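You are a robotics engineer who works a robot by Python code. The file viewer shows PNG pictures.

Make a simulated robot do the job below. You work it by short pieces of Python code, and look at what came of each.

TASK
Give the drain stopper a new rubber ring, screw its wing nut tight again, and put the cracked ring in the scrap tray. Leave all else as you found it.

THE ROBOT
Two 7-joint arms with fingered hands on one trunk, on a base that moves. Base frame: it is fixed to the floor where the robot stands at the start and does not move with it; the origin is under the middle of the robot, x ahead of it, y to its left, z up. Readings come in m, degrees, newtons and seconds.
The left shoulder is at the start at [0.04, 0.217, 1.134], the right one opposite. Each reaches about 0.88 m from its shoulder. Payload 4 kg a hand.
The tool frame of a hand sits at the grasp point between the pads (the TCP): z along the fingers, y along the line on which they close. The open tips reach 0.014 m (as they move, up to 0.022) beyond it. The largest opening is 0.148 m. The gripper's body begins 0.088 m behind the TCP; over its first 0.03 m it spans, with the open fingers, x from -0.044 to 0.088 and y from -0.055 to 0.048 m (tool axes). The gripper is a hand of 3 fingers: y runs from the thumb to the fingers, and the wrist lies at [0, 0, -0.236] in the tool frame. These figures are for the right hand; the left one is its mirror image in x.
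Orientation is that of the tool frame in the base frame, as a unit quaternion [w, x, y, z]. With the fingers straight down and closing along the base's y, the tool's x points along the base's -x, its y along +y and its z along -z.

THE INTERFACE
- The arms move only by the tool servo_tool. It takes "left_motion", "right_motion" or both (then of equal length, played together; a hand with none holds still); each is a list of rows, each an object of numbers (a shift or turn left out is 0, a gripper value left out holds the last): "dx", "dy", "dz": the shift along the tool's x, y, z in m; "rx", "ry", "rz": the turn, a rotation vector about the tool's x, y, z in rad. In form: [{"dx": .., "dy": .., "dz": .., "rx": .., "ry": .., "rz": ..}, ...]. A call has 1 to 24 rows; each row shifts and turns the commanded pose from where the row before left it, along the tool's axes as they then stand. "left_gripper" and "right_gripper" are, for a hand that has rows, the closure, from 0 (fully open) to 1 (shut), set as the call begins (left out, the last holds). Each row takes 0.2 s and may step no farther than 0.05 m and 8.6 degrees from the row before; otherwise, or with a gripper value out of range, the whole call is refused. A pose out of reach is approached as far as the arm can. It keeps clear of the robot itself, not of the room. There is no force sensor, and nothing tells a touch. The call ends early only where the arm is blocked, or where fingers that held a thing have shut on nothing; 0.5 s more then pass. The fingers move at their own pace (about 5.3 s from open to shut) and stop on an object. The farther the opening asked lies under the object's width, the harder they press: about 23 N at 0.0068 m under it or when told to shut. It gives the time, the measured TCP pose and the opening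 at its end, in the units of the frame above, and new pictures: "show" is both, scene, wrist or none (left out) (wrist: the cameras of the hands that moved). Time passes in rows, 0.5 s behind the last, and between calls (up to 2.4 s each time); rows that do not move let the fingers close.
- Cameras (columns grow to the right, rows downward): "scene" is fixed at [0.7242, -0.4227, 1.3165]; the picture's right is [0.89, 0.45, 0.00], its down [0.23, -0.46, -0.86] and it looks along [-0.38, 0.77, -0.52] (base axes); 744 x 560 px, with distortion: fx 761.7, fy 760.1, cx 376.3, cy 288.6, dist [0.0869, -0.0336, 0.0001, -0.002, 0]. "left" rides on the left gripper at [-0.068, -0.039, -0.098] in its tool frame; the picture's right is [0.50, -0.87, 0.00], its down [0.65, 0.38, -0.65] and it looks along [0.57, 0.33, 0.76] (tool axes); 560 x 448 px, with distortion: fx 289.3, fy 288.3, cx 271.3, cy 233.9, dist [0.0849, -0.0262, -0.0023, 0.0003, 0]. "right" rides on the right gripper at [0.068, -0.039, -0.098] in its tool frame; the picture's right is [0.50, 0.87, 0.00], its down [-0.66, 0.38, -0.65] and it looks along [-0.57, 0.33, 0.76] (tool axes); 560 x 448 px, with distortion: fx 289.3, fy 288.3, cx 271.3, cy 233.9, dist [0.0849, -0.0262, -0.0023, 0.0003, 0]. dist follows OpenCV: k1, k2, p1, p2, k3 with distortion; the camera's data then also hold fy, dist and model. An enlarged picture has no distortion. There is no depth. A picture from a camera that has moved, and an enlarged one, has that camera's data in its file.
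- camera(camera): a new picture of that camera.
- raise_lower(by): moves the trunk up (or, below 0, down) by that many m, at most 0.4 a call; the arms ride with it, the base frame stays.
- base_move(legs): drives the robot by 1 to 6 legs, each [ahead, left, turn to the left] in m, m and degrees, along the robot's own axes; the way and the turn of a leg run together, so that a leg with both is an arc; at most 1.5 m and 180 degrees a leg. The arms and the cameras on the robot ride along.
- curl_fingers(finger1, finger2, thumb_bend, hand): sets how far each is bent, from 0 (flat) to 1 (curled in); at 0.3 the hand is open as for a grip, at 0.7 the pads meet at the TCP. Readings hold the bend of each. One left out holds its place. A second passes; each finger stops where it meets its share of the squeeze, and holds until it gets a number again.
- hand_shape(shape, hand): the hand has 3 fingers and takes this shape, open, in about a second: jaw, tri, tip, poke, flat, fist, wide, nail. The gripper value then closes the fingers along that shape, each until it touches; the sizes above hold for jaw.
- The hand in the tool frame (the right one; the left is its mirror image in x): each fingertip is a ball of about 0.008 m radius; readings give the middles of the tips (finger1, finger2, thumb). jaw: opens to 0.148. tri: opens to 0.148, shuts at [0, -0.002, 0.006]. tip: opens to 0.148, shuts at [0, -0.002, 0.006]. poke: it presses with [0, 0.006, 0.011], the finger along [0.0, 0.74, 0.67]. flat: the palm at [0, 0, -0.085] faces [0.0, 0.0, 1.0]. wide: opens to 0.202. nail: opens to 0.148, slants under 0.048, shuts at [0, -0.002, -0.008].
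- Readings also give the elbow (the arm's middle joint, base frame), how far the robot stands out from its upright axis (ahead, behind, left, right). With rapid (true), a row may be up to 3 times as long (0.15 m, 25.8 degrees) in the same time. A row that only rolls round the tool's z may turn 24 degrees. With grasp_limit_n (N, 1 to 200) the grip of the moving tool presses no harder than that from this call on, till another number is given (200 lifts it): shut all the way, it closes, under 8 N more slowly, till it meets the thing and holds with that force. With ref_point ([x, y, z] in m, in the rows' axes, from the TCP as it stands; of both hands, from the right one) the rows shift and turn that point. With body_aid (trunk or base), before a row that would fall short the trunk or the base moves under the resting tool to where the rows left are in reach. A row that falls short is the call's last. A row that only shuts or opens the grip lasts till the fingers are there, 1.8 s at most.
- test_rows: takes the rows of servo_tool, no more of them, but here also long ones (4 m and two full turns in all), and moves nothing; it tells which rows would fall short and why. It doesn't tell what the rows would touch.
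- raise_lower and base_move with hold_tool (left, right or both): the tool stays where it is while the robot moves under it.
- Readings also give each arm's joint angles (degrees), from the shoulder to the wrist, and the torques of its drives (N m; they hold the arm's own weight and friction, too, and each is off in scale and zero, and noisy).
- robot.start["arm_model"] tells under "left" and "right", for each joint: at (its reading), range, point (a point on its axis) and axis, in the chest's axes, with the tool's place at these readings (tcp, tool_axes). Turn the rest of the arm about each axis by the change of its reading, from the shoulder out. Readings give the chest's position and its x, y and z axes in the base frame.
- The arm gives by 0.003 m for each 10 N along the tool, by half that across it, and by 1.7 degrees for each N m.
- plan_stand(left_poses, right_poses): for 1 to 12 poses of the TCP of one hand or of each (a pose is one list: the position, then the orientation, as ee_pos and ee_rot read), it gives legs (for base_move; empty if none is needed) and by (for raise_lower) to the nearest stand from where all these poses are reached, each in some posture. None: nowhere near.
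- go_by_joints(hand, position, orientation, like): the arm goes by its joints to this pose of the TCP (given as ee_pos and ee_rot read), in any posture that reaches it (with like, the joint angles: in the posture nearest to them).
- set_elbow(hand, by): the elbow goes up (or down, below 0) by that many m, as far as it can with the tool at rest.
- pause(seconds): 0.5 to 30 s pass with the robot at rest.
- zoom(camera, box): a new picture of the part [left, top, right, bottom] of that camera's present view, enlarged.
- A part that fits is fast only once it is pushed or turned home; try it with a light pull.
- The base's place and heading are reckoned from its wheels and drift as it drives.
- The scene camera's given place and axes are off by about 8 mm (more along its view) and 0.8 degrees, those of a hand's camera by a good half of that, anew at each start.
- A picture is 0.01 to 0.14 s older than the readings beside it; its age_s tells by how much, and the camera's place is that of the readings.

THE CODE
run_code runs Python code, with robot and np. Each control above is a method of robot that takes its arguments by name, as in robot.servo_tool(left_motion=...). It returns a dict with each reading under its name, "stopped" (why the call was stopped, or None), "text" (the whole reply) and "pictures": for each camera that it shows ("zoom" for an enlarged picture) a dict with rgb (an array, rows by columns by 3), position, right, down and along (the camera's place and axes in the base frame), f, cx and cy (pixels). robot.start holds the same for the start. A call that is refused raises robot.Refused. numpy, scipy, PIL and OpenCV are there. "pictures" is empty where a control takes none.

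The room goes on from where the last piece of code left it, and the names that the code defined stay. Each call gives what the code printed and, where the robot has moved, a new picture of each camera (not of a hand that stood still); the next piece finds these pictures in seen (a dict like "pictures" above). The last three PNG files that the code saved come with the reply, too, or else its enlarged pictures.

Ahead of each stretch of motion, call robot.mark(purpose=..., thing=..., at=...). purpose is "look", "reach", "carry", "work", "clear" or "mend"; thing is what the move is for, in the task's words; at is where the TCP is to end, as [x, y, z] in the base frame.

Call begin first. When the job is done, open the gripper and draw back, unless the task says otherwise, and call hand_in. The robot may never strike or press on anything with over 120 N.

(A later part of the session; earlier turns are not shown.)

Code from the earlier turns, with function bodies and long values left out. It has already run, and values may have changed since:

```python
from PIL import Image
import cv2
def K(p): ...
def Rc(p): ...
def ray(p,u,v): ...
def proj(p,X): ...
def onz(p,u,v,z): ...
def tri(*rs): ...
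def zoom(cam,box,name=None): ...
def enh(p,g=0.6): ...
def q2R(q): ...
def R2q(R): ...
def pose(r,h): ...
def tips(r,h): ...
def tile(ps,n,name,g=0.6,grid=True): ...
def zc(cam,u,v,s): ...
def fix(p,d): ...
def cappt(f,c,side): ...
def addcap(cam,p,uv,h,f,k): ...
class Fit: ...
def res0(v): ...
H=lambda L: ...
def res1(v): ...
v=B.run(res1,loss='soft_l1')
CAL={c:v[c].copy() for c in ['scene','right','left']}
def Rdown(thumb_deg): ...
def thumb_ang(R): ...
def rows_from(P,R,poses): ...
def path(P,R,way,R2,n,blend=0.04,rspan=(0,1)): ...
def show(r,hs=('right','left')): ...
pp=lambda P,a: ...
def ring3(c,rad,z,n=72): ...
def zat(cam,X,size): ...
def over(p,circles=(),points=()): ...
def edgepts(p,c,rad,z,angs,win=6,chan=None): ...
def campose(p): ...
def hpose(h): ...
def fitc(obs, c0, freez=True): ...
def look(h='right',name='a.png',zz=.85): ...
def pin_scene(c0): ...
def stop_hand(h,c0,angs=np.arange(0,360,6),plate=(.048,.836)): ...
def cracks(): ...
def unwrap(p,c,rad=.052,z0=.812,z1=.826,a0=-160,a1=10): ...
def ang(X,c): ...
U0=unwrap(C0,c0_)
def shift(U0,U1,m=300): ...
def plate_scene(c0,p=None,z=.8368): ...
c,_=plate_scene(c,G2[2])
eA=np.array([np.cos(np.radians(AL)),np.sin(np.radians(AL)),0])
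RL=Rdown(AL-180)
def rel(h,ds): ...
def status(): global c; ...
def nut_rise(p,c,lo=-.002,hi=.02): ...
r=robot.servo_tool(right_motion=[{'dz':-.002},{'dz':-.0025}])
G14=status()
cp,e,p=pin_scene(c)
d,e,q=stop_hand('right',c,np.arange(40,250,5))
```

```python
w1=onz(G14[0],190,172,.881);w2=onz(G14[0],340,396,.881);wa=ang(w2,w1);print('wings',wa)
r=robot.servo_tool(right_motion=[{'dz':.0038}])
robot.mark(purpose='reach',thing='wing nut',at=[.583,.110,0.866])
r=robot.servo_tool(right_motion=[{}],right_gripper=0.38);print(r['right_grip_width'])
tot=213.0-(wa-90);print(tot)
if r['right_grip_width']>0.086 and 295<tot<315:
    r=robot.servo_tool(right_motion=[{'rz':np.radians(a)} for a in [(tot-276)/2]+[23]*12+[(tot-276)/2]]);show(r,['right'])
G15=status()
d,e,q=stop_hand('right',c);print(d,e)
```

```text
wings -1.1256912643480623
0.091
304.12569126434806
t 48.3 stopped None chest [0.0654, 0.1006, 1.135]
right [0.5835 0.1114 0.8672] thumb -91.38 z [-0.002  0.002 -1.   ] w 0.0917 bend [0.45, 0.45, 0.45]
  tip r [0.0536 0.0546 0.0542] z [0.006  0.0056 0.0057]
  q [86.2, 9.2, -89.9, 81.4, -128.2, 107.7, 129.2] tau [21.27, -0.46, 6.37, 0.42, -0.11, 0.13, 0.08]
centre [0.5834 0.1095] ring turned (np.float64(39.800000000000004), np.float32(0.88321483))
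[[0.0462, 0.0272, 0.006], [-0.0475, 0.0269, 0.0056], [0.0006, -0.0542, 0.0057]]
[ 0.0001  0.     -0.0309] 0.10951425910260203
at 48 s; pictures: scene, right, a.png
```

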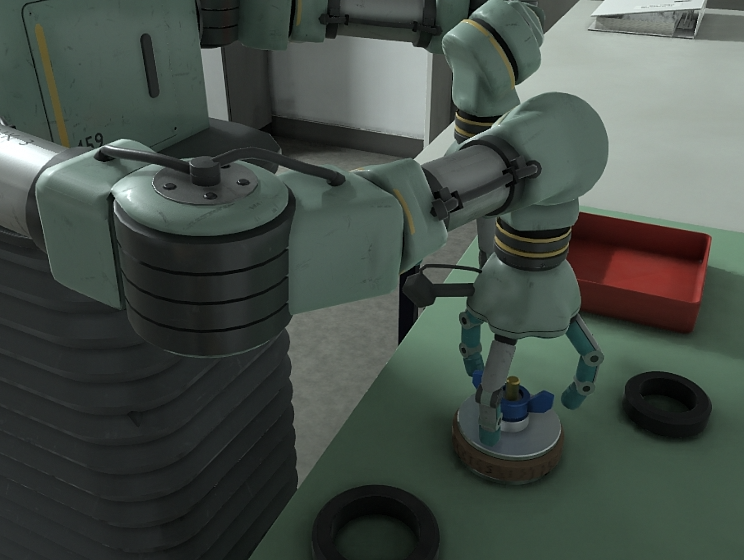

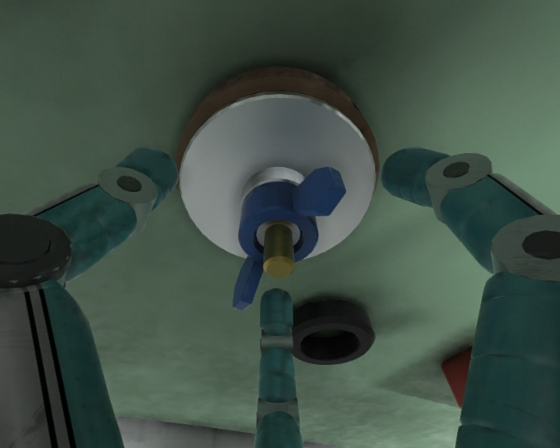

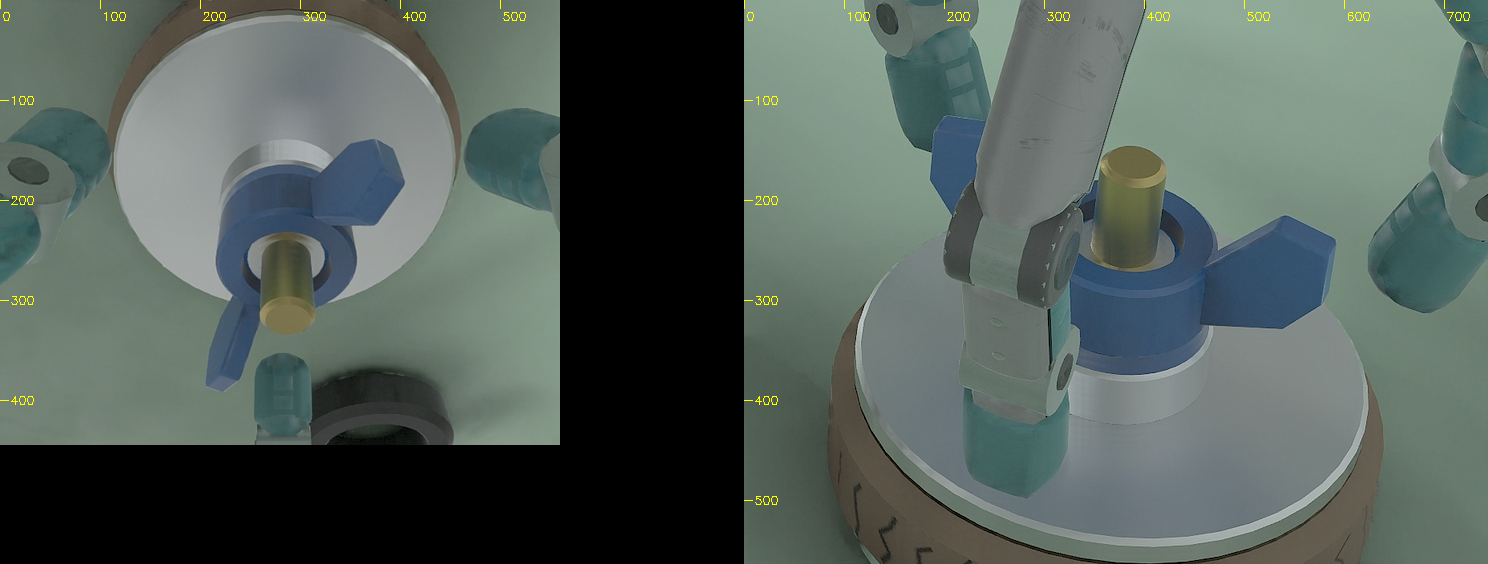

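```python
r=robot.servo_tool(right_motion=[{}]*11,right_gripper=1.0);show(r,['right'])
robot.mark(purpose='work',thing='wing nut',at=[.583,.110,0.868])
if r['right_grip_width']<.036:
    r=robot.servo_tool(right_motion=[{'rz':-np.radians(a)} for a in [14]+[23]*12+[14]]);show(r,['right'])
G16=status()
cp,e,p=pin_scene(c);print(cp,e,'rise',nut_rise(p,c),nut_rise(p,cp))
d,e,q=stop_hand('right',c,np.arange(40,250,5));print(d,e)
```

```text
t 53.1 stopped None chest [0.0654, 0.1004, 1.135]
right [0.583 0.111 0.867] thumb -91.15 z [-0.002  0.    -1.   ] w 0.029 bend [0.63, 0.62, 0.62]
  tip r [0.0201 0.023  0.0218] z [0.0049 0.0065 0.0061]
  q [86.2, 9.2, -90.0, 81.5, -128.2, 107.7, 129.2] tau [22.04, -0.94, 7.08, 0.08, -0.3, -0.24, 0.05]
t 56.5 stopped None chest [0.065, 0.1005, 1.1345]
right [0.5825 0.1104 0.8668] thumb -147.39 z [ 0.0021  0.008  -1.    ] w 0.0292 bend [0.63, 0.63, 0.62]
  tip r [0.0209 0.0225 0.0218] z [0.0064 0.0054 0.0061]
  q [101.1, 6.4, -113.8, 81.8, -98.8, 82.0, -165.7] tau [20.59, 0.18, 5.29, -2.0, -0.47, -0.12, 0.04]
centre [0.5831 0.1092] ring turned (np.float64(47.2), np.float32(0.7768582))
[[0.0185, 0.0098, 0.0064], [-0.0195, 0.0113, 0.0054], [0.0004, -0.0218, 0.0061]]
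[0.5832 0.1091] 0.09848398157751753 rise 0.004749999999999989 0.004849999999999988
[ 0.0007 -0.0001 -0.0314] 0.07248782858205323
at 56 s; pictures: scene, right, a.png
```

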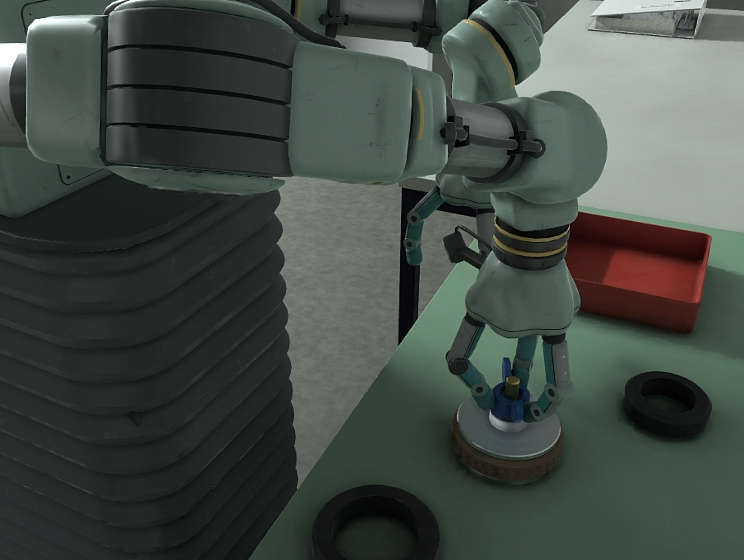

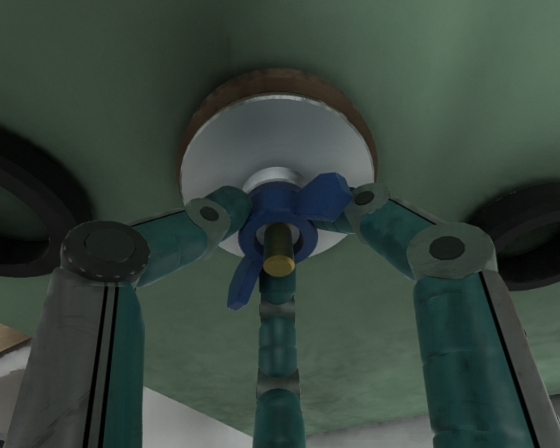

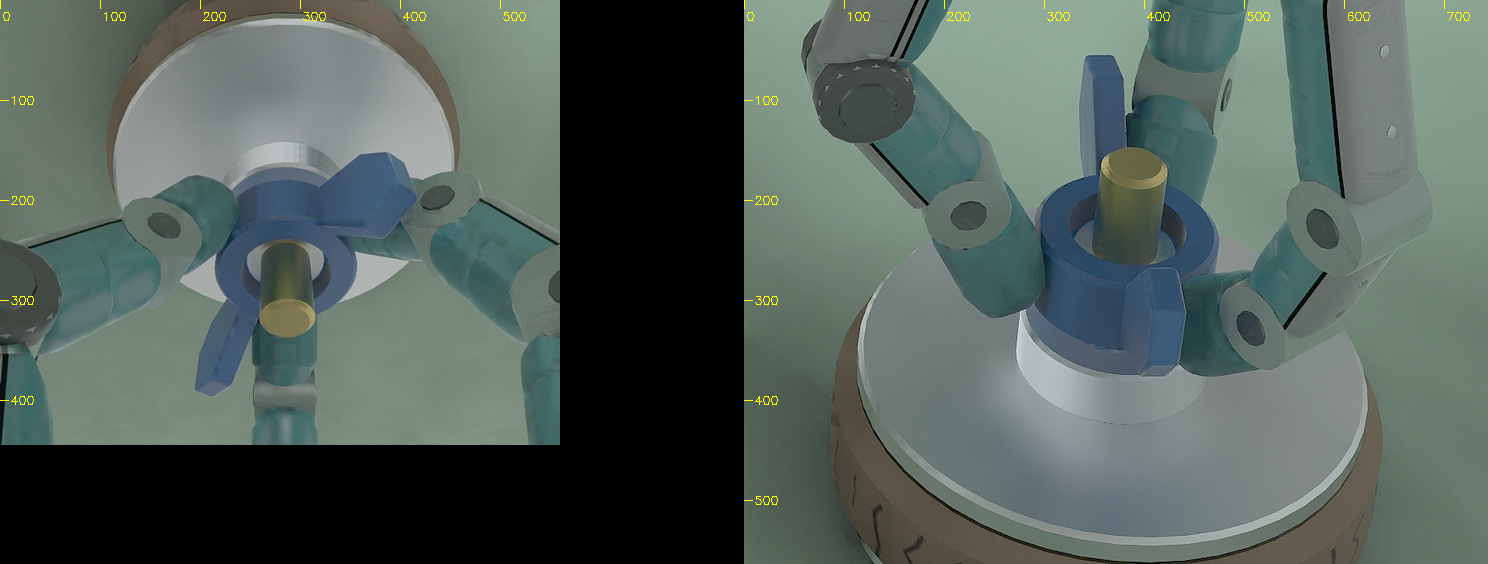

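```python
w1=onz(G16[0],403,198,.880);w2=onz(G16[0],205,392,.880);wa=ang(w2,w1);print('wings',wa)
robot.mark(purpose='reach',thing='wing nut',at=[.583,.110,0.868])
r=robot.servo_tool(right_motion=[{}],right_gripper=0.38);print(r['right_grip_width'])
tot=212.7-(wa-30);print(tot)
if r['right_grip_width']>0.086 and 295<tot<315:
    r=robot.servo_tool(right_motion=[{'rz':np.radians(8),'dz':-.0015}]+[{'rz':np.radians(a)} for a in [(tot-20)/12]*12+[12]]) if (tot-20)/12<23.9 else robot.servo_tool(right_motion=[{'rz':np.radians(8),'dz':-.0015}]+[{'rz':np.radians(a)} for a in [(tot-20)/13]*13+[12]]);show(r,['right'])
G17=status()
d,e,q=stop_hand('right',c);print(d,e)
```

```text
wings -61.883373108762896
0.0913
304.5833731087629
t 61.3 stopped None chest [0.0647, 0.1005, 1.1342]
right [0.5839 0.1098 0.868 ] thumb -91.83 z [-0.002  0.    -1.   ] w 0.0914 bend [0.45, 0.45, 0.45]
  tip r [0.0536 0.0534 0.054 ] z [0.0054 0.0065 0.0056]
  q [87.1, 9.2, -90.8, 81.2, -126.9, 107.0, 129.9] tau [20.58, -1.33, 6.49, 0.07, -0.18, 0.1, 0.08]
centre [0.5831 0.1092] ring turned (np.float64(47.2), np.float32(0.76683164))
[[0.046, 0.0275, 0.0054], [-0.0458, 0.0274, 0.0065], [0.0002, -0.054, 0.0056]]
[ 0.0001  0.0001 -0.0331] 0.16587284750867184
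at 61 s; pictures: scene, right, a.png
```

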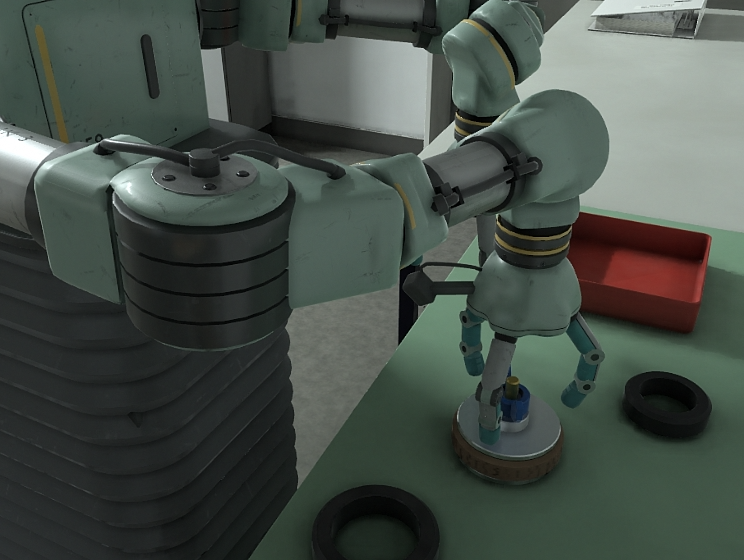

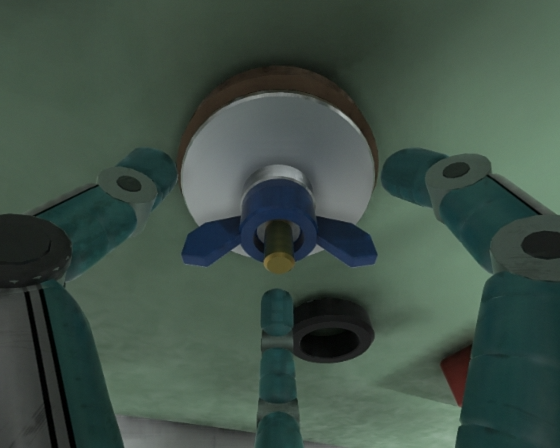

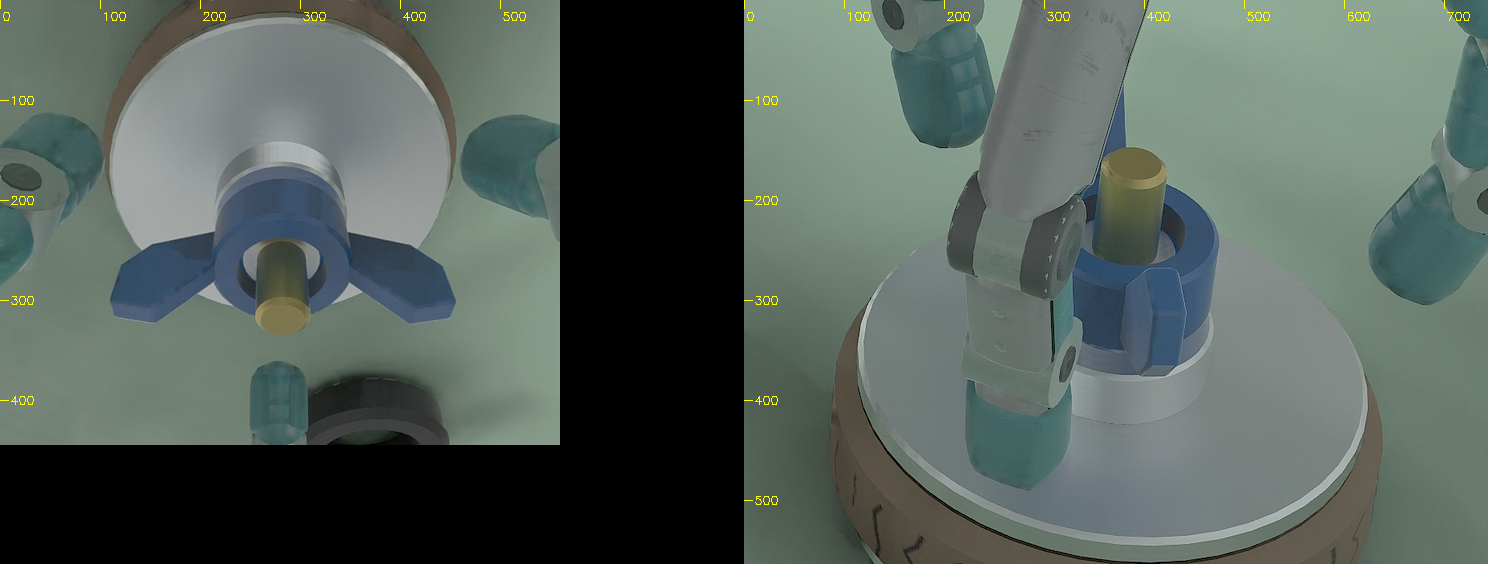

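```python
r=robot.servo_tool(right_motion=[{}]*11,right_gripper=1.0);show(r,['right'])
robot.mark(purpose='work',thing='wing nut',at=[.583,.110,0.870])
if r['right_grip_width']<.036:
    r=robot.servo_tool(right_motion=[{'rz':-np.radians(a)} for a in [14]+[23]*4+[14]]);show(r,['right'])
G18=status()
cp,e,p=pin_scene(c);print(cp,e,'rise',nut_rise(p,c),nut_rise(p,cp))
d,e,q=stop_hand('right',c,np.arange(-130,70,5));print(d,e)
```

```text
t 66.0 stopped None chest [0.065, 0.1003, 1.1342]
right [0.5838 0.1103 0.8675] thumb -91.83 z [ 0.006   0.0019 -1.    ] w 0.0274 bend [0.62, 0.63, 0.63]
  tip r [0.0229 0.0212 0.021 ] z [0.006  0.0065 0.0057]
  q [87.0, 9.3, -90.7, 81.7, -127.3, 106.8, 130.5] tau [21.62, -1.68, 7.03, 0.67, 0.1, 0.02, 0.04]
t 67.7 stopped None chest [0.0642, 0.1006, 1.1342]
right [0.5833 0.1108 0.8678] thumb 28.15 z [ 0.0027  0.0007 -1.    ] w 0.0274 bend [0.62, 0.63, 0.63]
  tip r [0.0235 0.0201 0.021 ] z [0.0057 0.0046 0.0057]
  q [95.2, 8.3, -103.9, 81.7, -110.9, 92.6, 16.3] tau [21.14, -0.21, 5.95, -1.66, -0.52, -0.18, -0.02]
centre [0.583  0.1087] ring turned (np.float64(50.800000000000004), np.float32(0.6892239))
[[0.0204, 0.0117, 0.0057], [-0.0176, 0.0098, 0.0046], [0.0005, -0.021, 0.0057]]
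[0.5833 0.1085] 0.06823690118338936 rise 0.005349999999999988 0.005599999999999987
[ 0.0001 -0.0009 -0.0326] 0.04979617735355671
at 68 s; pictures: scene, right, a.png
```

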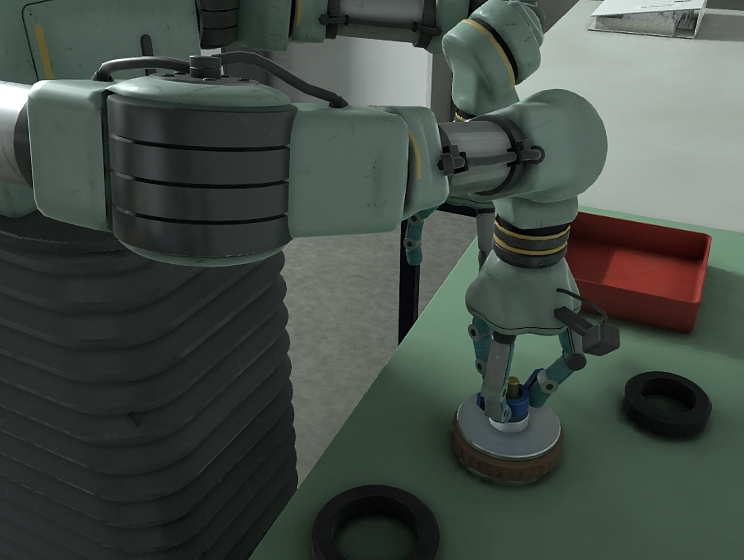

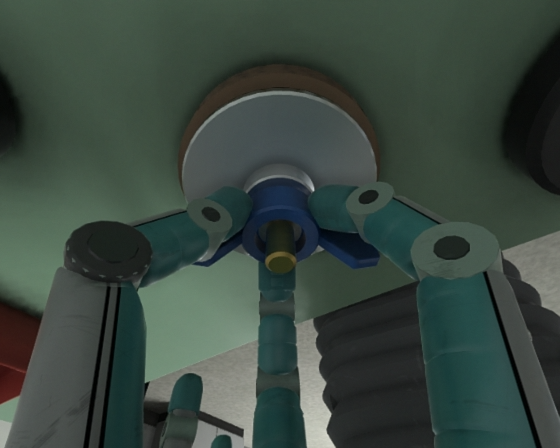

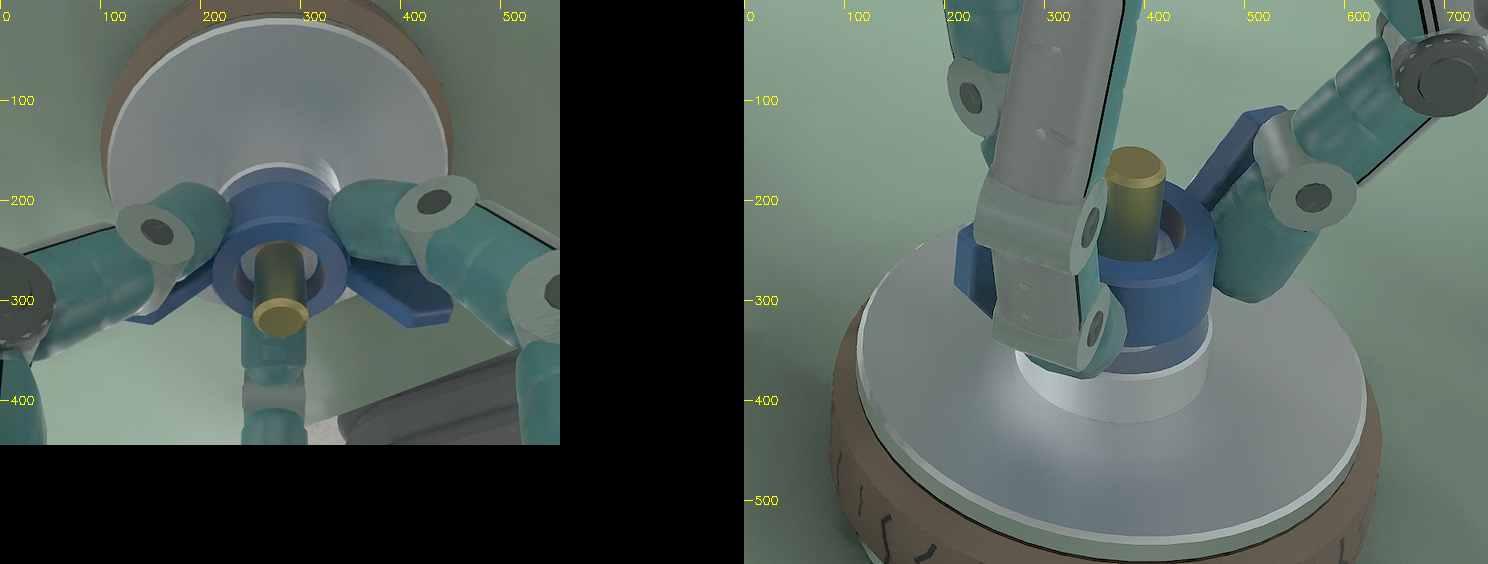

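```python
r=robot.servo_tool(right_motion=[{'rz':-np.radians(8),'dz':-.0005}]+[{'rz':-np.radians(a)} for a in [23]*7+[15]]);show(r,['right'])
G19=status()
cp,e,p=pin_scene(c);print(cp,e,'rise',nut_rise(p,c),nut_rise(p,cp))
d,e,q=stop_hand('right',c,np.arange(40,250,5));print(d,e)
```

```text
t 70.0 stopped None chest [0.0648, 0.1007, 1.1342]
right [0.5835 0.1127 0.8691] thumb -147.9 z [-0.0025  0.0037 -1.    ] w 0.0277 bend [0.62, 0.63, 0.63]
  tip r [0.0235 0.0201 0.021 ] z [0.0057 0.0046 0.0057]
  q [101.7, 5.9, -114.5, 81.2, -97.5, 81.9, -165.7] tau [20.0, -0.82, 5.14, -1.15, 0.25, 0.34, -0.05]
centre [0.5834 0.1113] ring turned (np.float64(56.0), np.float32(0.71654004))
[[0.0204, 0.0117, 0.0057], [-0.0176, 0.0098, 0.0046], [0.0005, -0.021, 0.0057]]
[0.5835 0.1112] 0.08500225583097905 rise 0.0063999999999999856 0.006499999999999985
[ 0.0002  0.0013 -0.0331] 0.11539764620997067
at 70 s; pictures: scene, right, a.png
```

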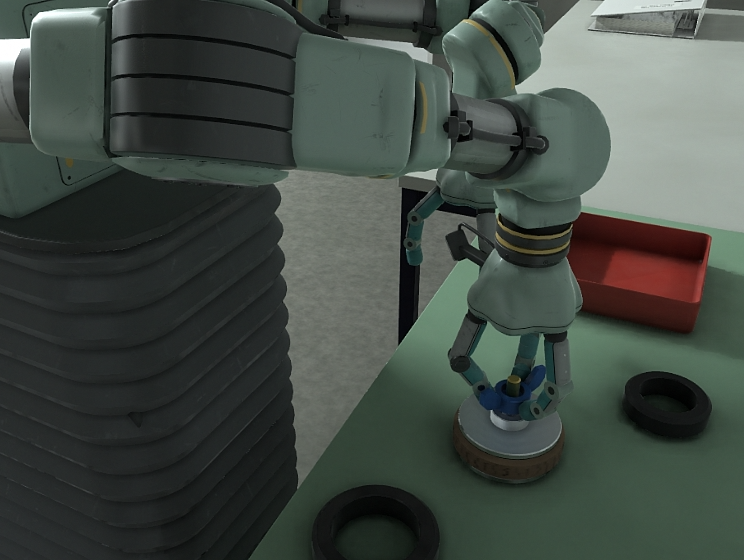

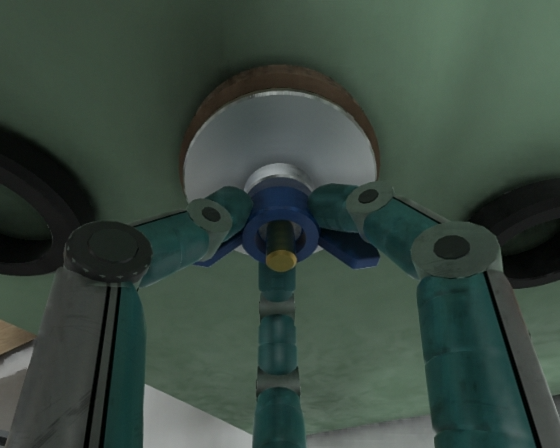

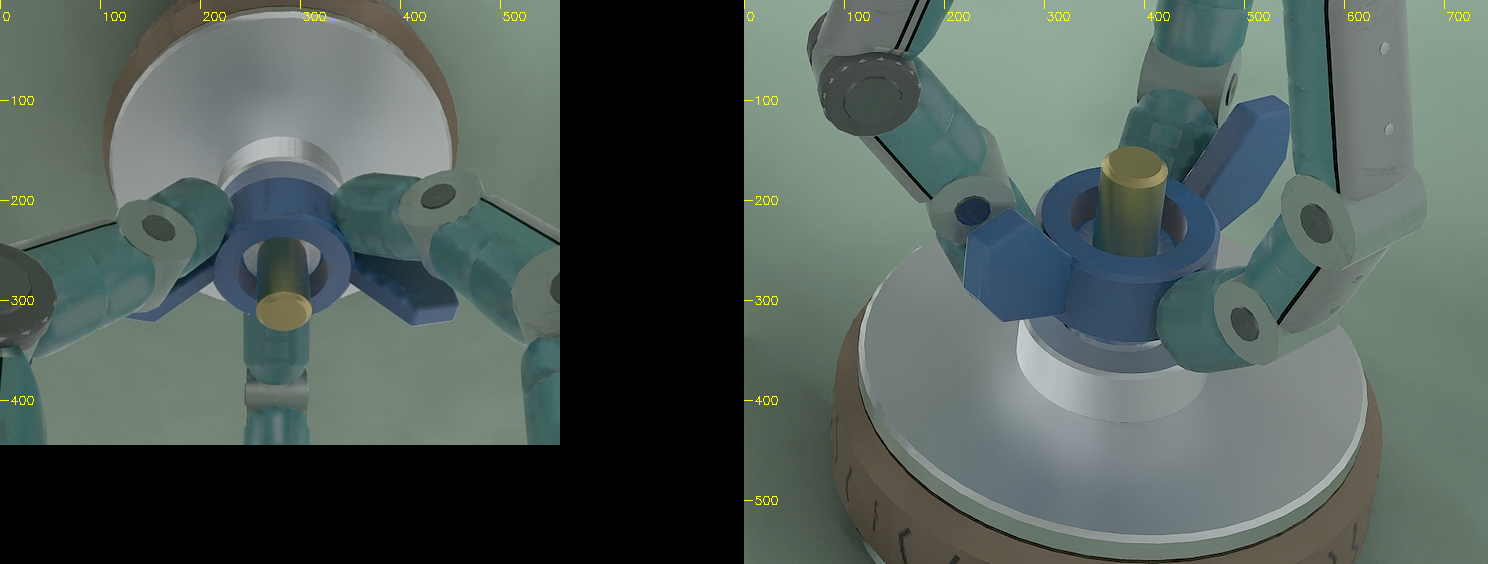

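```python
u_=lambda a:np.array([np.cos(np.radians(a)),np.sin(np.radians(a)),0])
robot.mark(purpose='work',thing='wing nut',at=[.585,.045,0.880])
r=robot.servo_tool(right_motion=[{}],right_gripper=0.2);print(r['right_grip_width'])
F1=92.1;RT=.0672
hc=np.array([0,-.0008,0]);  # hand offset from the stopper's axis, z from the present height
def orbit(seq):
    global hc
    ds=[]
    for th,rho,z in seq:
        n=rho*u_(th)-RT*u_(F1)+[0,0,z];ds.append(n-hc);hc=n
    return rel('right',ds)
seq=[(112,.058,.003),(142,.046,.007),(175,.036,.010)]+[(205+30*k,.033,.010+.00017*k) for k in range(11)]+[(520,.033,.012)]
if r['right_grip_width']>0.086:
    r=robot.servo_tool(right_motion=orbit(seq));show(r,['right'])
G20=status()
cp,e,p=pin_scene(c);print(cp,e,'rise',nut_rise(p,c),nut_rise(p,cp));print(tips(r,'right')-np.r_[c,0])
```

```text
0.1166
t 74.0 stopped None chest [0.0661, 0.1002, 1.1345]
right [0.5997 0.0151 0.8796] thumb -148.15 z [ 0.0035 -0.0019 -1.    ] w 0.1182 bend [0.39, 0.38, 0.38]
  tip r [0.0657 0.0673 0.068 ] z [0.0057 0.006  0.006 ]
  q [108.9, 15.7, -124.8, 87.2, -89.2, 74.1, -171.6] tau [21.06, -0.8, 5.2, -2.57, -0.43, -0.17, 0.24]
centre [0.5917 0.1081] ring turned (np.float64(-22.0), np.float32(0.20314196))
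[[0.0574, 0.032, 0.0057], [-0.0586, 0.033, 0.006], [0.0008, -0.068, 0.006]]
[0.5914 0.1074] 0.3861132148541176 rise -0.0006000000000000024 -0.00020000000000000313
[[ 0.0049 -0.0273  0.8738]
 [ 0.0669 -0.1254  0.8739]
 [-0.0502 -0.1282  0.8735]]
at 74 s; pictures: scene, right, a.png
```

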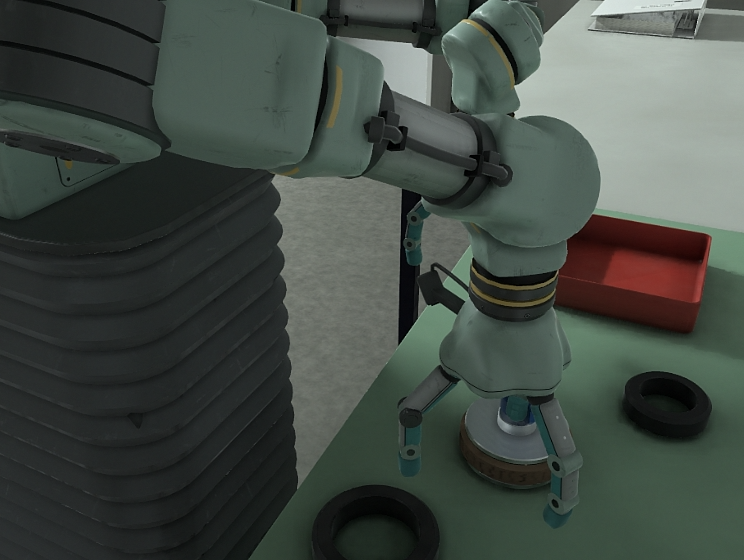

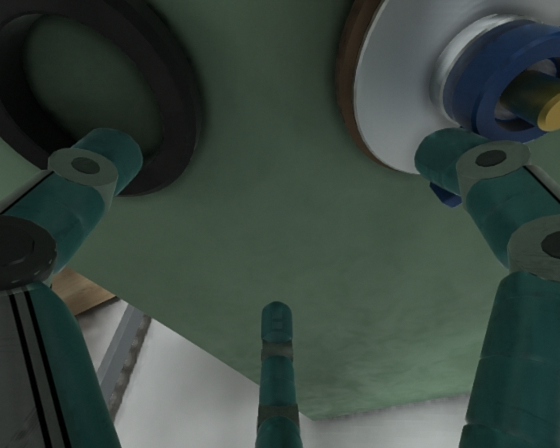

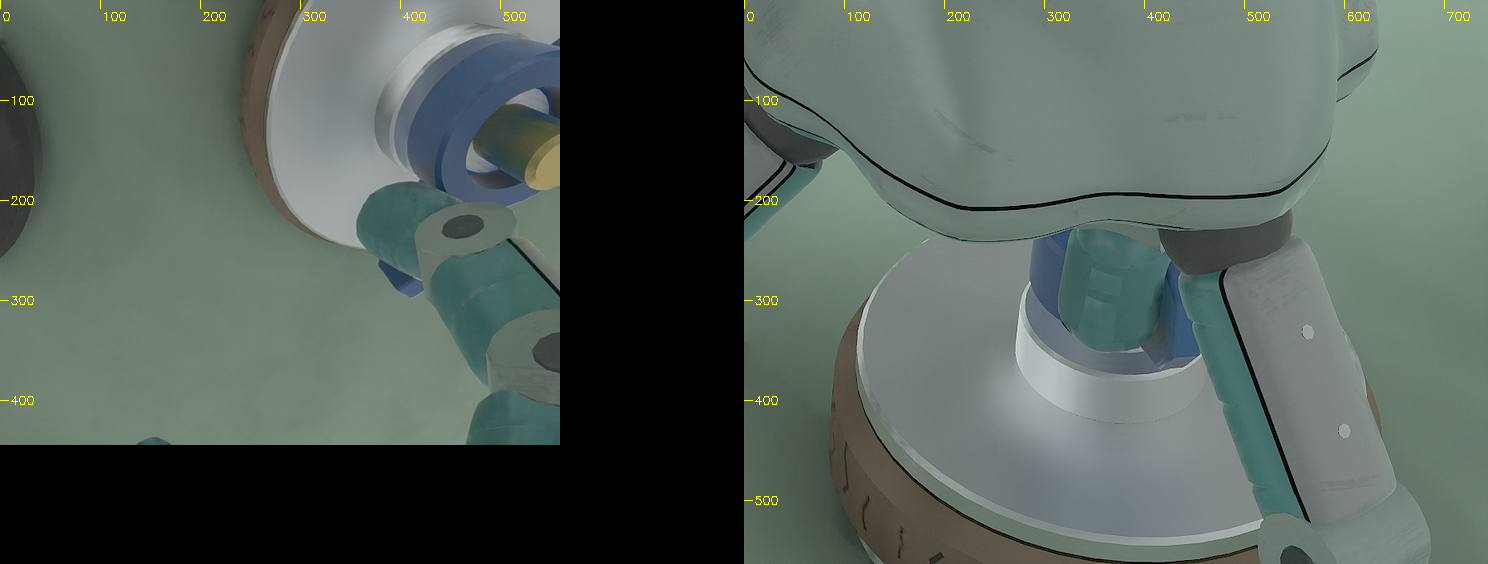

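```python
print(r['text'][:600])
c,_=plate_scene(c);print(c)
U19=unwrap(G19[2],[.5834,.1113]);U20=unwrap(G20[2],c)
print(shift(U19,U20,330))
Image.fromarray(np.vstack([U0,U19,U20])*2).resize((1700,360)).save('b.png')
```

```text
time_s: 74.0
left_ee_pos: [0.4792, 0.2767, 0.8887]
left_ee_rot: [-0.001, -0.275, 0.962, -0.001]
left_grip_width: 0.1175
left_shape: wide
left_bend: [0.37, 0.37, 0.39]
left_fingertips: [[-0.0599, 0.0338, 0.0052], [0.0598, 0.0335, 0.0064], [0.0003, -0.0683, 0.0073]]
left_joint angles: [80.1, 42.0, -78.2, 121.1, -135.5, 121.3, -21.8]
left_joint torques: [15.65, 0.79, 5.8, 0.74, -0.04, -0.02, 0.08]
left_elbow: [0.3869, 0.5417, 1.0888]
right_ee_pos: [0.5997, 0.0151, 0.8796]
right_ee_rot: [0.002, 0.486, 0.874, 0.0]
right_grip_width: 0.1182
right_shape: jaw
right_bend: [0.39, 0.38, 0.38]
right_finger
[0.5919 0.1081]
(np.float64(8.4), np.float32(0.8720584))
at 74 s; pictures: b.png
```

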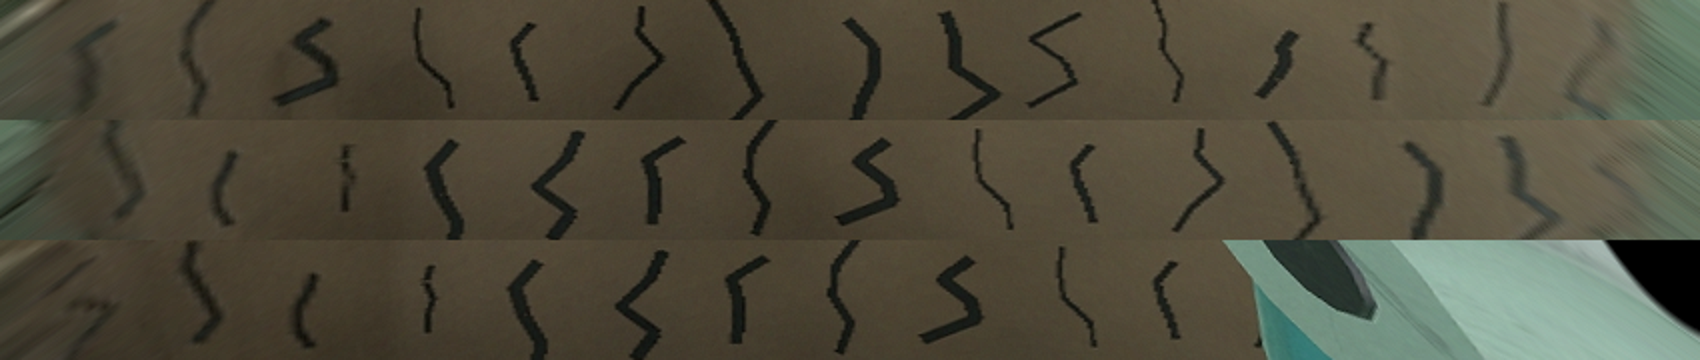

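```python
tt=np.array([0,-.109,-.013])
tipgoal=np.r_[c,.845]+.041*eA;G=tipgoal-RL@tt
def avgpose(h):
    P,R=hpose(h);P2,R2=pose(r,h);return (P+P2)/2,R2
P,R=avgpose('left')
Lr=path(P,R,[G+.022*eA+[0,0,.035],G+[0,0,.004]],RL,13,blend=.015)
P,R=avgpose('right');F1=77
hc=.035*u_(272)-RT*u_(F1)+[0,0,.885]
Rr=path(P,R,[np.r_[c,0]+hc],Rdown(F1+120),5)+[{}]*8
robot.mark(purpose='reach',thing='drain stopper',at=[float(x) for x in G])
r=robot.servo_tool(left_motion=Lr,right_motion=Rr,left_gripper=0.0);show(r);print(tips(r,'left')-np.r_[c,0]);print(tips(r,'right')-np.r_[c,0])
```

```text
t 76.9 stopped None chest [0.0663, 0.1005, 1.1345]
right [0.5793 0.0078 0.8849] thumb -162.91 z [ 0.0024  0.0032 -1.    ] w 0.118 bend [0.38, 0.38, 0.38]
  tip r [0.0663 0.0673 0.068 ] z [0.0063 0.006  0.006 ]
  q [110.6, 18.2, -124.7, 93.4, -90.4, 73.2, -153.2] tau [19.96, -0.87, 5.42, -1.99, -0.08, 0.03, 0.05]
left [0.5103 0.2341 0.8376] thumb -58.09 z [-0.0014 -0.0025 -1.    ] w 0.2007 bend [0.03, 0.03, 0.0]
  tip r [0.1109 0.1106 0.108 ] z [-0.0122 -0.0115 -0.014 ]
  q [75.6, 34.1, -81.4, 111.3, -139.8, 115.9, -20.8] tau [16.47, 0.54, 6.09, 1.6, -0.18, -0.3, 0.14]
[[-0.03    0.2243  0.8495]
 [-0.1921  0.1231  0.8493]
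 [-0.0249  0.0342  0.8517]]
[[ 0.0023 -0.0356  0.8788]
 [ 0.0361 -0.1466  0.8789]
 [-0.0778 -0.1195  0.8787]]
at 77 s; pictures: scene, right, left
```

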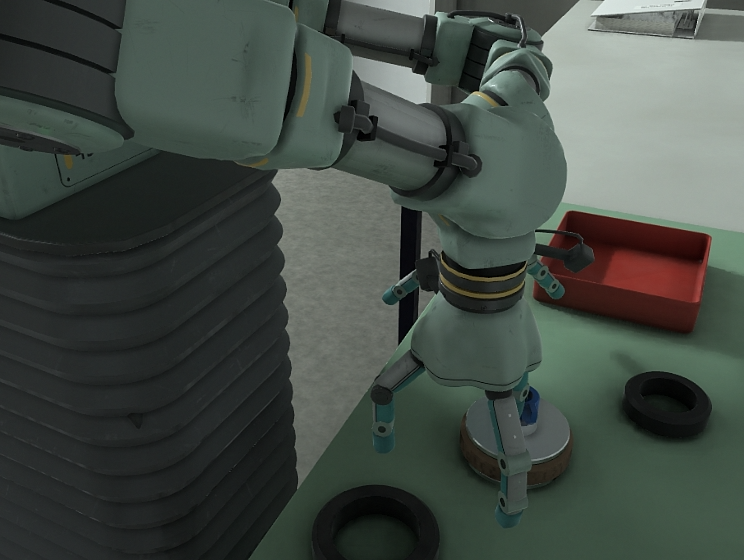

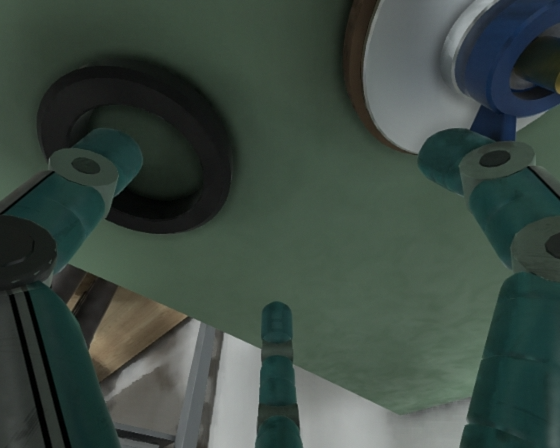

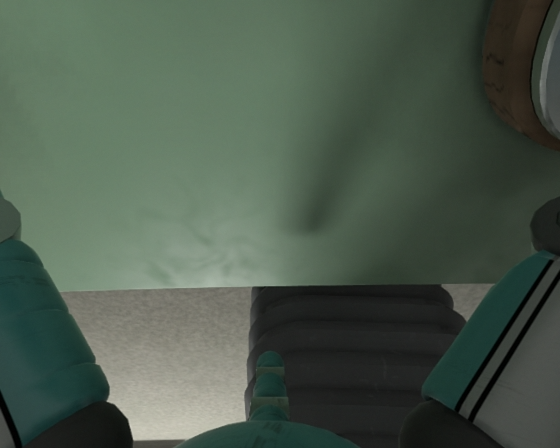

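```python
robot.mark(purpose='work',thing='drain stopper',at=[float(G[0]),float(G[1]),0.822])
r=robot.servo_tool(left_motion=rel('left',[[.002,0,-.007],[0,0,-.005],[0,0,-.005],[0,0,-.0045]]));show(r,['left'])
cn,_=plate_scene(c);print(cn-c);hc=hc-np.r_[cn-c,0];c=cn
seq=[(292,.034,.885)]+[(320+30*k,.034,.885+.00017*k) for k in range(6)]+[(490,.033,.886)]
rows=orbit(seq);print(robot.test_rows(right_motion=rows)['text'])
robot.mark(purpose='work',thing='wing nut',at=[float(x) for x in np.r_[c,0]+hc])
r=robot.servo_tool(right_motion=rows);show(r);print(tips(r,'right')-np.r_[c,0])
def status():
    global c
    C=fix(zoom('scene',[445,400,585,505]),CAL['scene']);c,_=plate_scene(c,C);print('centre',c,'ring turned',np.array(shift(U19,unwrap(C,c),330))+[56,0])
    a=zat('right',[*c,.85],.075);b=zat('scene',[*c,.855],.07);tile([a,b],2,'a.png');return a,b,C
G21=status()
```

```text
t 78.3 stopped None chest [0.0635, 0.0996, 1.1335]
left [0.5139 0.2335 0.8228] thumb -58.06 z [ 0.0236 -0.039  -0.999 ] w 0.2018 bend [0.03, 0.03, 0.0]
  tip r [0.1109 0.1106 0.11  ] z [-0.0122 -0.0115 -0.0148]
  q [72.8, 35.0, -80.6, 111.3, -141.1, 112.1, -20.1] tau [11.12, 0.21, 2.22, 0.91, 0.15, 0.39, 0.12]
[ 0.0007 -0.0011]
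every row is in reach
right fingertips at the last pose, as now bent (base frame): [[0.572, 0.132, 0.88], [0.605, 0.021, 0.88], [0.493, 0.048, 0.879]]
t 80.4 stopped None chest [0.0638, 0.0997, 1.1337]
right [0.5569 0.0683 0.8867] thumb -163.01 z [ 0.004  0.002 -1.   ] w 0.1199 bend [0.36, 0.38, 0.38]
  tip r [0.071  0.0673 0.068 ] z [0.0053 0.006  0.006 ]
  q [110.7, 10.9, -123.1, 93.8, -89.3, 72.0, -145.2] tau [19.18, -0.37, 5.47, -1.56, 0.2, 0.3, -0.08]
left [0.5152 0.2321 0.8213] thumb -58.32 z [ 0.0274 -0.0379 -0.9989] w 0.2018 bend [0.03, 0.03, 0.0]
  tip r [0.1109 0.1106 0.1079] z [-0.0122 -0.0115 -0.0142]
  q [72.7, 34.9, -80.6, 111.2, -141.1, 112.0, -20.3] tau [11.25, 1.52, 1.47, 0.47, 0.15, 0.91, 0.14]
[[-0.0194  0.0304  0.8816]
 [ 0.013  -0.0851  0.8808]
 [-0.101  -0.0578  0.8804]]
centre [0.5934 0.1065] ring turned [66.      0.9544]
at 80 s; pictures: scene, right, left, a.png
```

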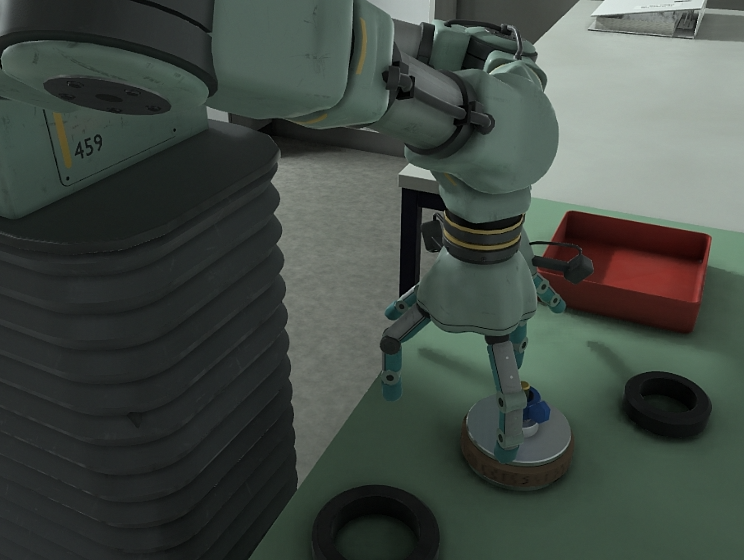

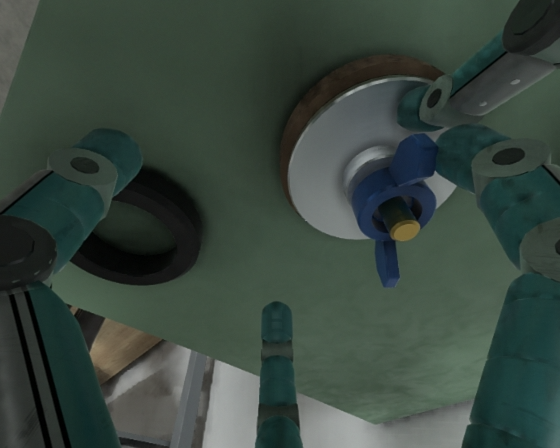

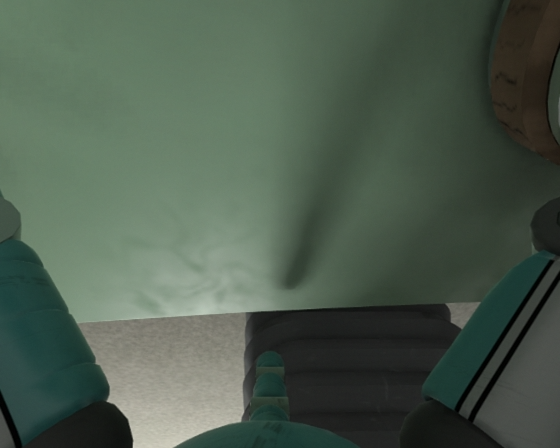

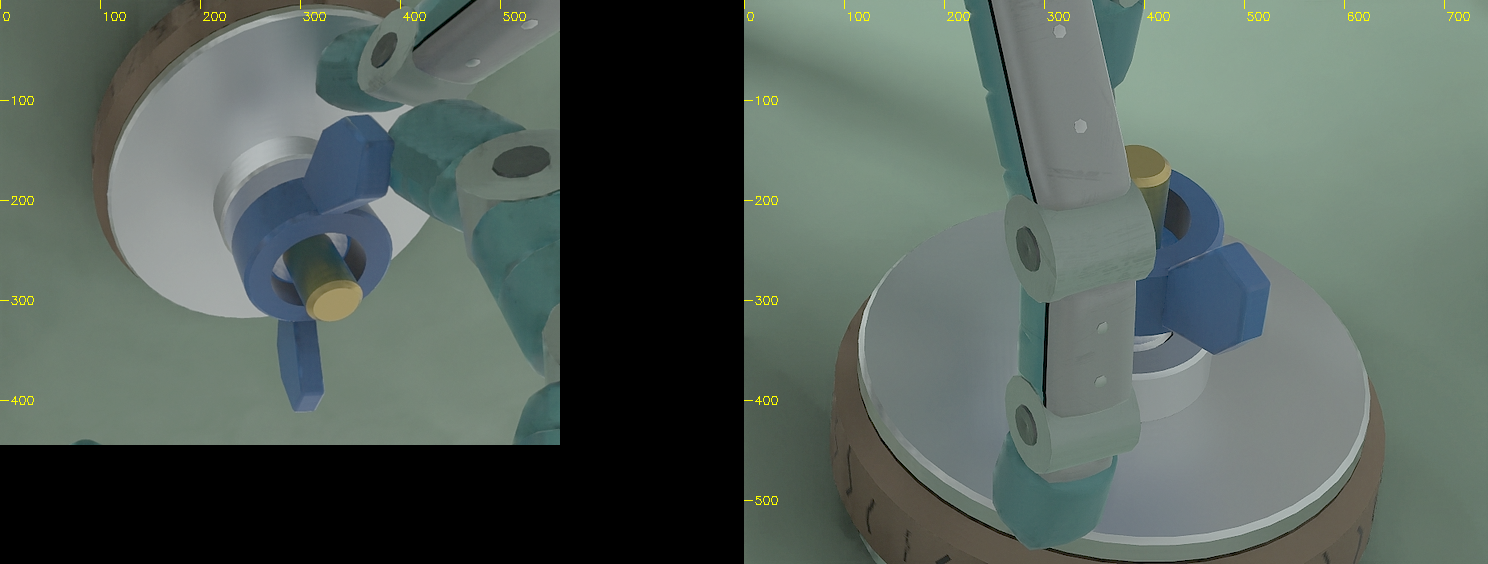

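```python
from scipy.ndimage import map_coordinates as mc
def gradimg(p,cap=30):
    g=cv2.GaussianBlur(p['rgb'].astype(np.float32),(0,0),1.0);return np.minimum(np.sqrt((cv2.Sobel(g,-1,1,0)**2+cv2.Sobel(g,-1,0,1)**2).sum(2)),cap)
def arc(rad,z,a0=0,a1=360,stp=4): a=np.radians(np.arange(a0,a1,stp));return np.c_[rad*np.cos(a),rad*np.sin(a),np.full(len(a),z)]
def search_xy(p,M,c0,span=.006,G=None):
    G=gradimg(p,60) if G is None else G;best=np.array(c0[:2],float)
    for sp,stp in ((span,.0003),(.0004,.00005)):
        D=np.array([[x,y,0] for x in np.arange(-sp,sp+1e-9,stp) for y in np.arange(-sp,sp+1e-9,stp)])+np.r_[best,0]
        U=proj(p,(M[None]+D[:,None]).reshape(-1,3));sc=mc(G,U.T[::-1],order=1).reshape(len(D),-1).sum(1);best=D[np.argmax(sc),:2]
    return best
def rise_hand(lo=-.001,hi=.02):
    p=zat('right',[*c,.875],.035);cc=search_xy(p,arc(.0047,.8845),c)
    G=gradimg(p);a=ang(p['position'],cc)
    M=np.vstack([arc(*v['ntop']),arc(*v['nside'],a-70,a+70),arc(*v['nbot'],a-60,a+60),arc(.0105,.8644)])+np.r_[cc,0]
    D=np.arange(lo,hi,.00005);d=D[np.argmax([mc(G,proj(p,M+[0,0,d]).T[::-1],order=1).sum() for d in D])]
    return d,over(p,[(cc,.0047,.8845),(cc,v['ntop'][0],v['ntop'][1]+d),(cc,v['nbot'][0],v['nbot'][1]+d)])
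d,q=rise_hand();p=zat('scene',[*c,.87],.035);d2=nut_rise(p,c);print(d,d2)
tile([q,over(p,[(c,.0047,.8845),(c,v['ntop'][0],v['ntop'][1]+d2)])],2,'a.png')
```

```text
0.008050000000000005 0.007849999999999984
at 80 s; pictures: a.png
```

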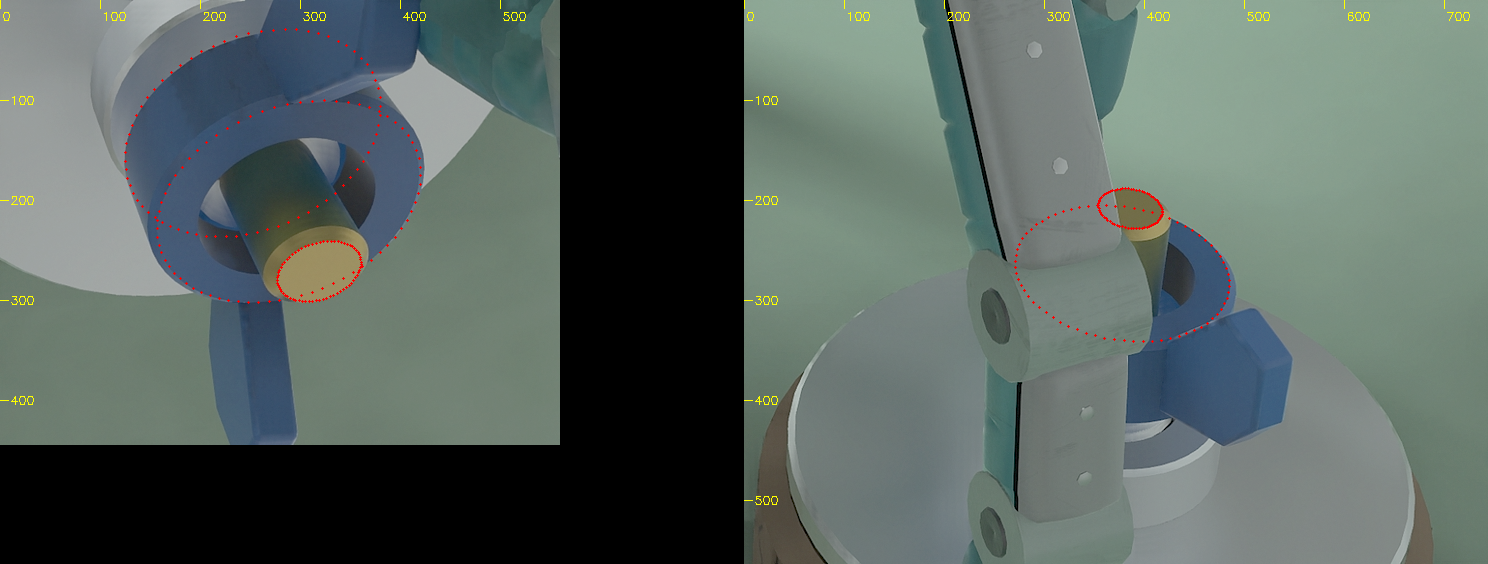

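```python
hc=hc-np.array([.0008,-.0005,0])
seq=[(510+30*k,.033,.886+.00017*k) for k in range(9)]+[(765,.033,.8875)]
r=robot.servo_tool(right_motion=orbit(seq));show(r,['right']);print(tips(r,'right')-np.r_[c,0])
def measure():
    global G22
    G22=status()
    d,q=rise_hand();p=zat('scene',[*c,.87],.035);d2=nut_rise(p,c);print('rise',d,d2)
    tile([q,over(p,[(c,.0047,.8845),(c,v['ntop'][0],v['ntop'][1]+d2)])],2,'a.png')
measure()
```

```text
t 83.0 stopped None chest [0.0638, 0.0994, 1.1337]
right [0.6019 0.0653 0.8875] thumb -163.01 z [ 0.004  0.002 -1.   ] w 0.1177 bend [0.38, 0.38, 0.38]
  tip r [0.0666 0.0673 0.068 ] z [0.0065 0.006  0.006 ]
  q [108.3, 9.1, -123.1, 81.7, -87.1, 75.8, -156.4] tau [21.34, 0.36, 5.24, -2.08, -0.09, -0.01, 0.03]
[[ 0.0227  0.0239  0.8812]
 [ 0.0572 -0.0876  0.8816]
 [-0.0568 -0.0603  0.8812]]
centre [0.5938 0.1059] ring turned [65.8     0.9741]
rise 0.007450000000000004 0.008249999999999983
at 83 s; pictures: scene, right, a.png
```

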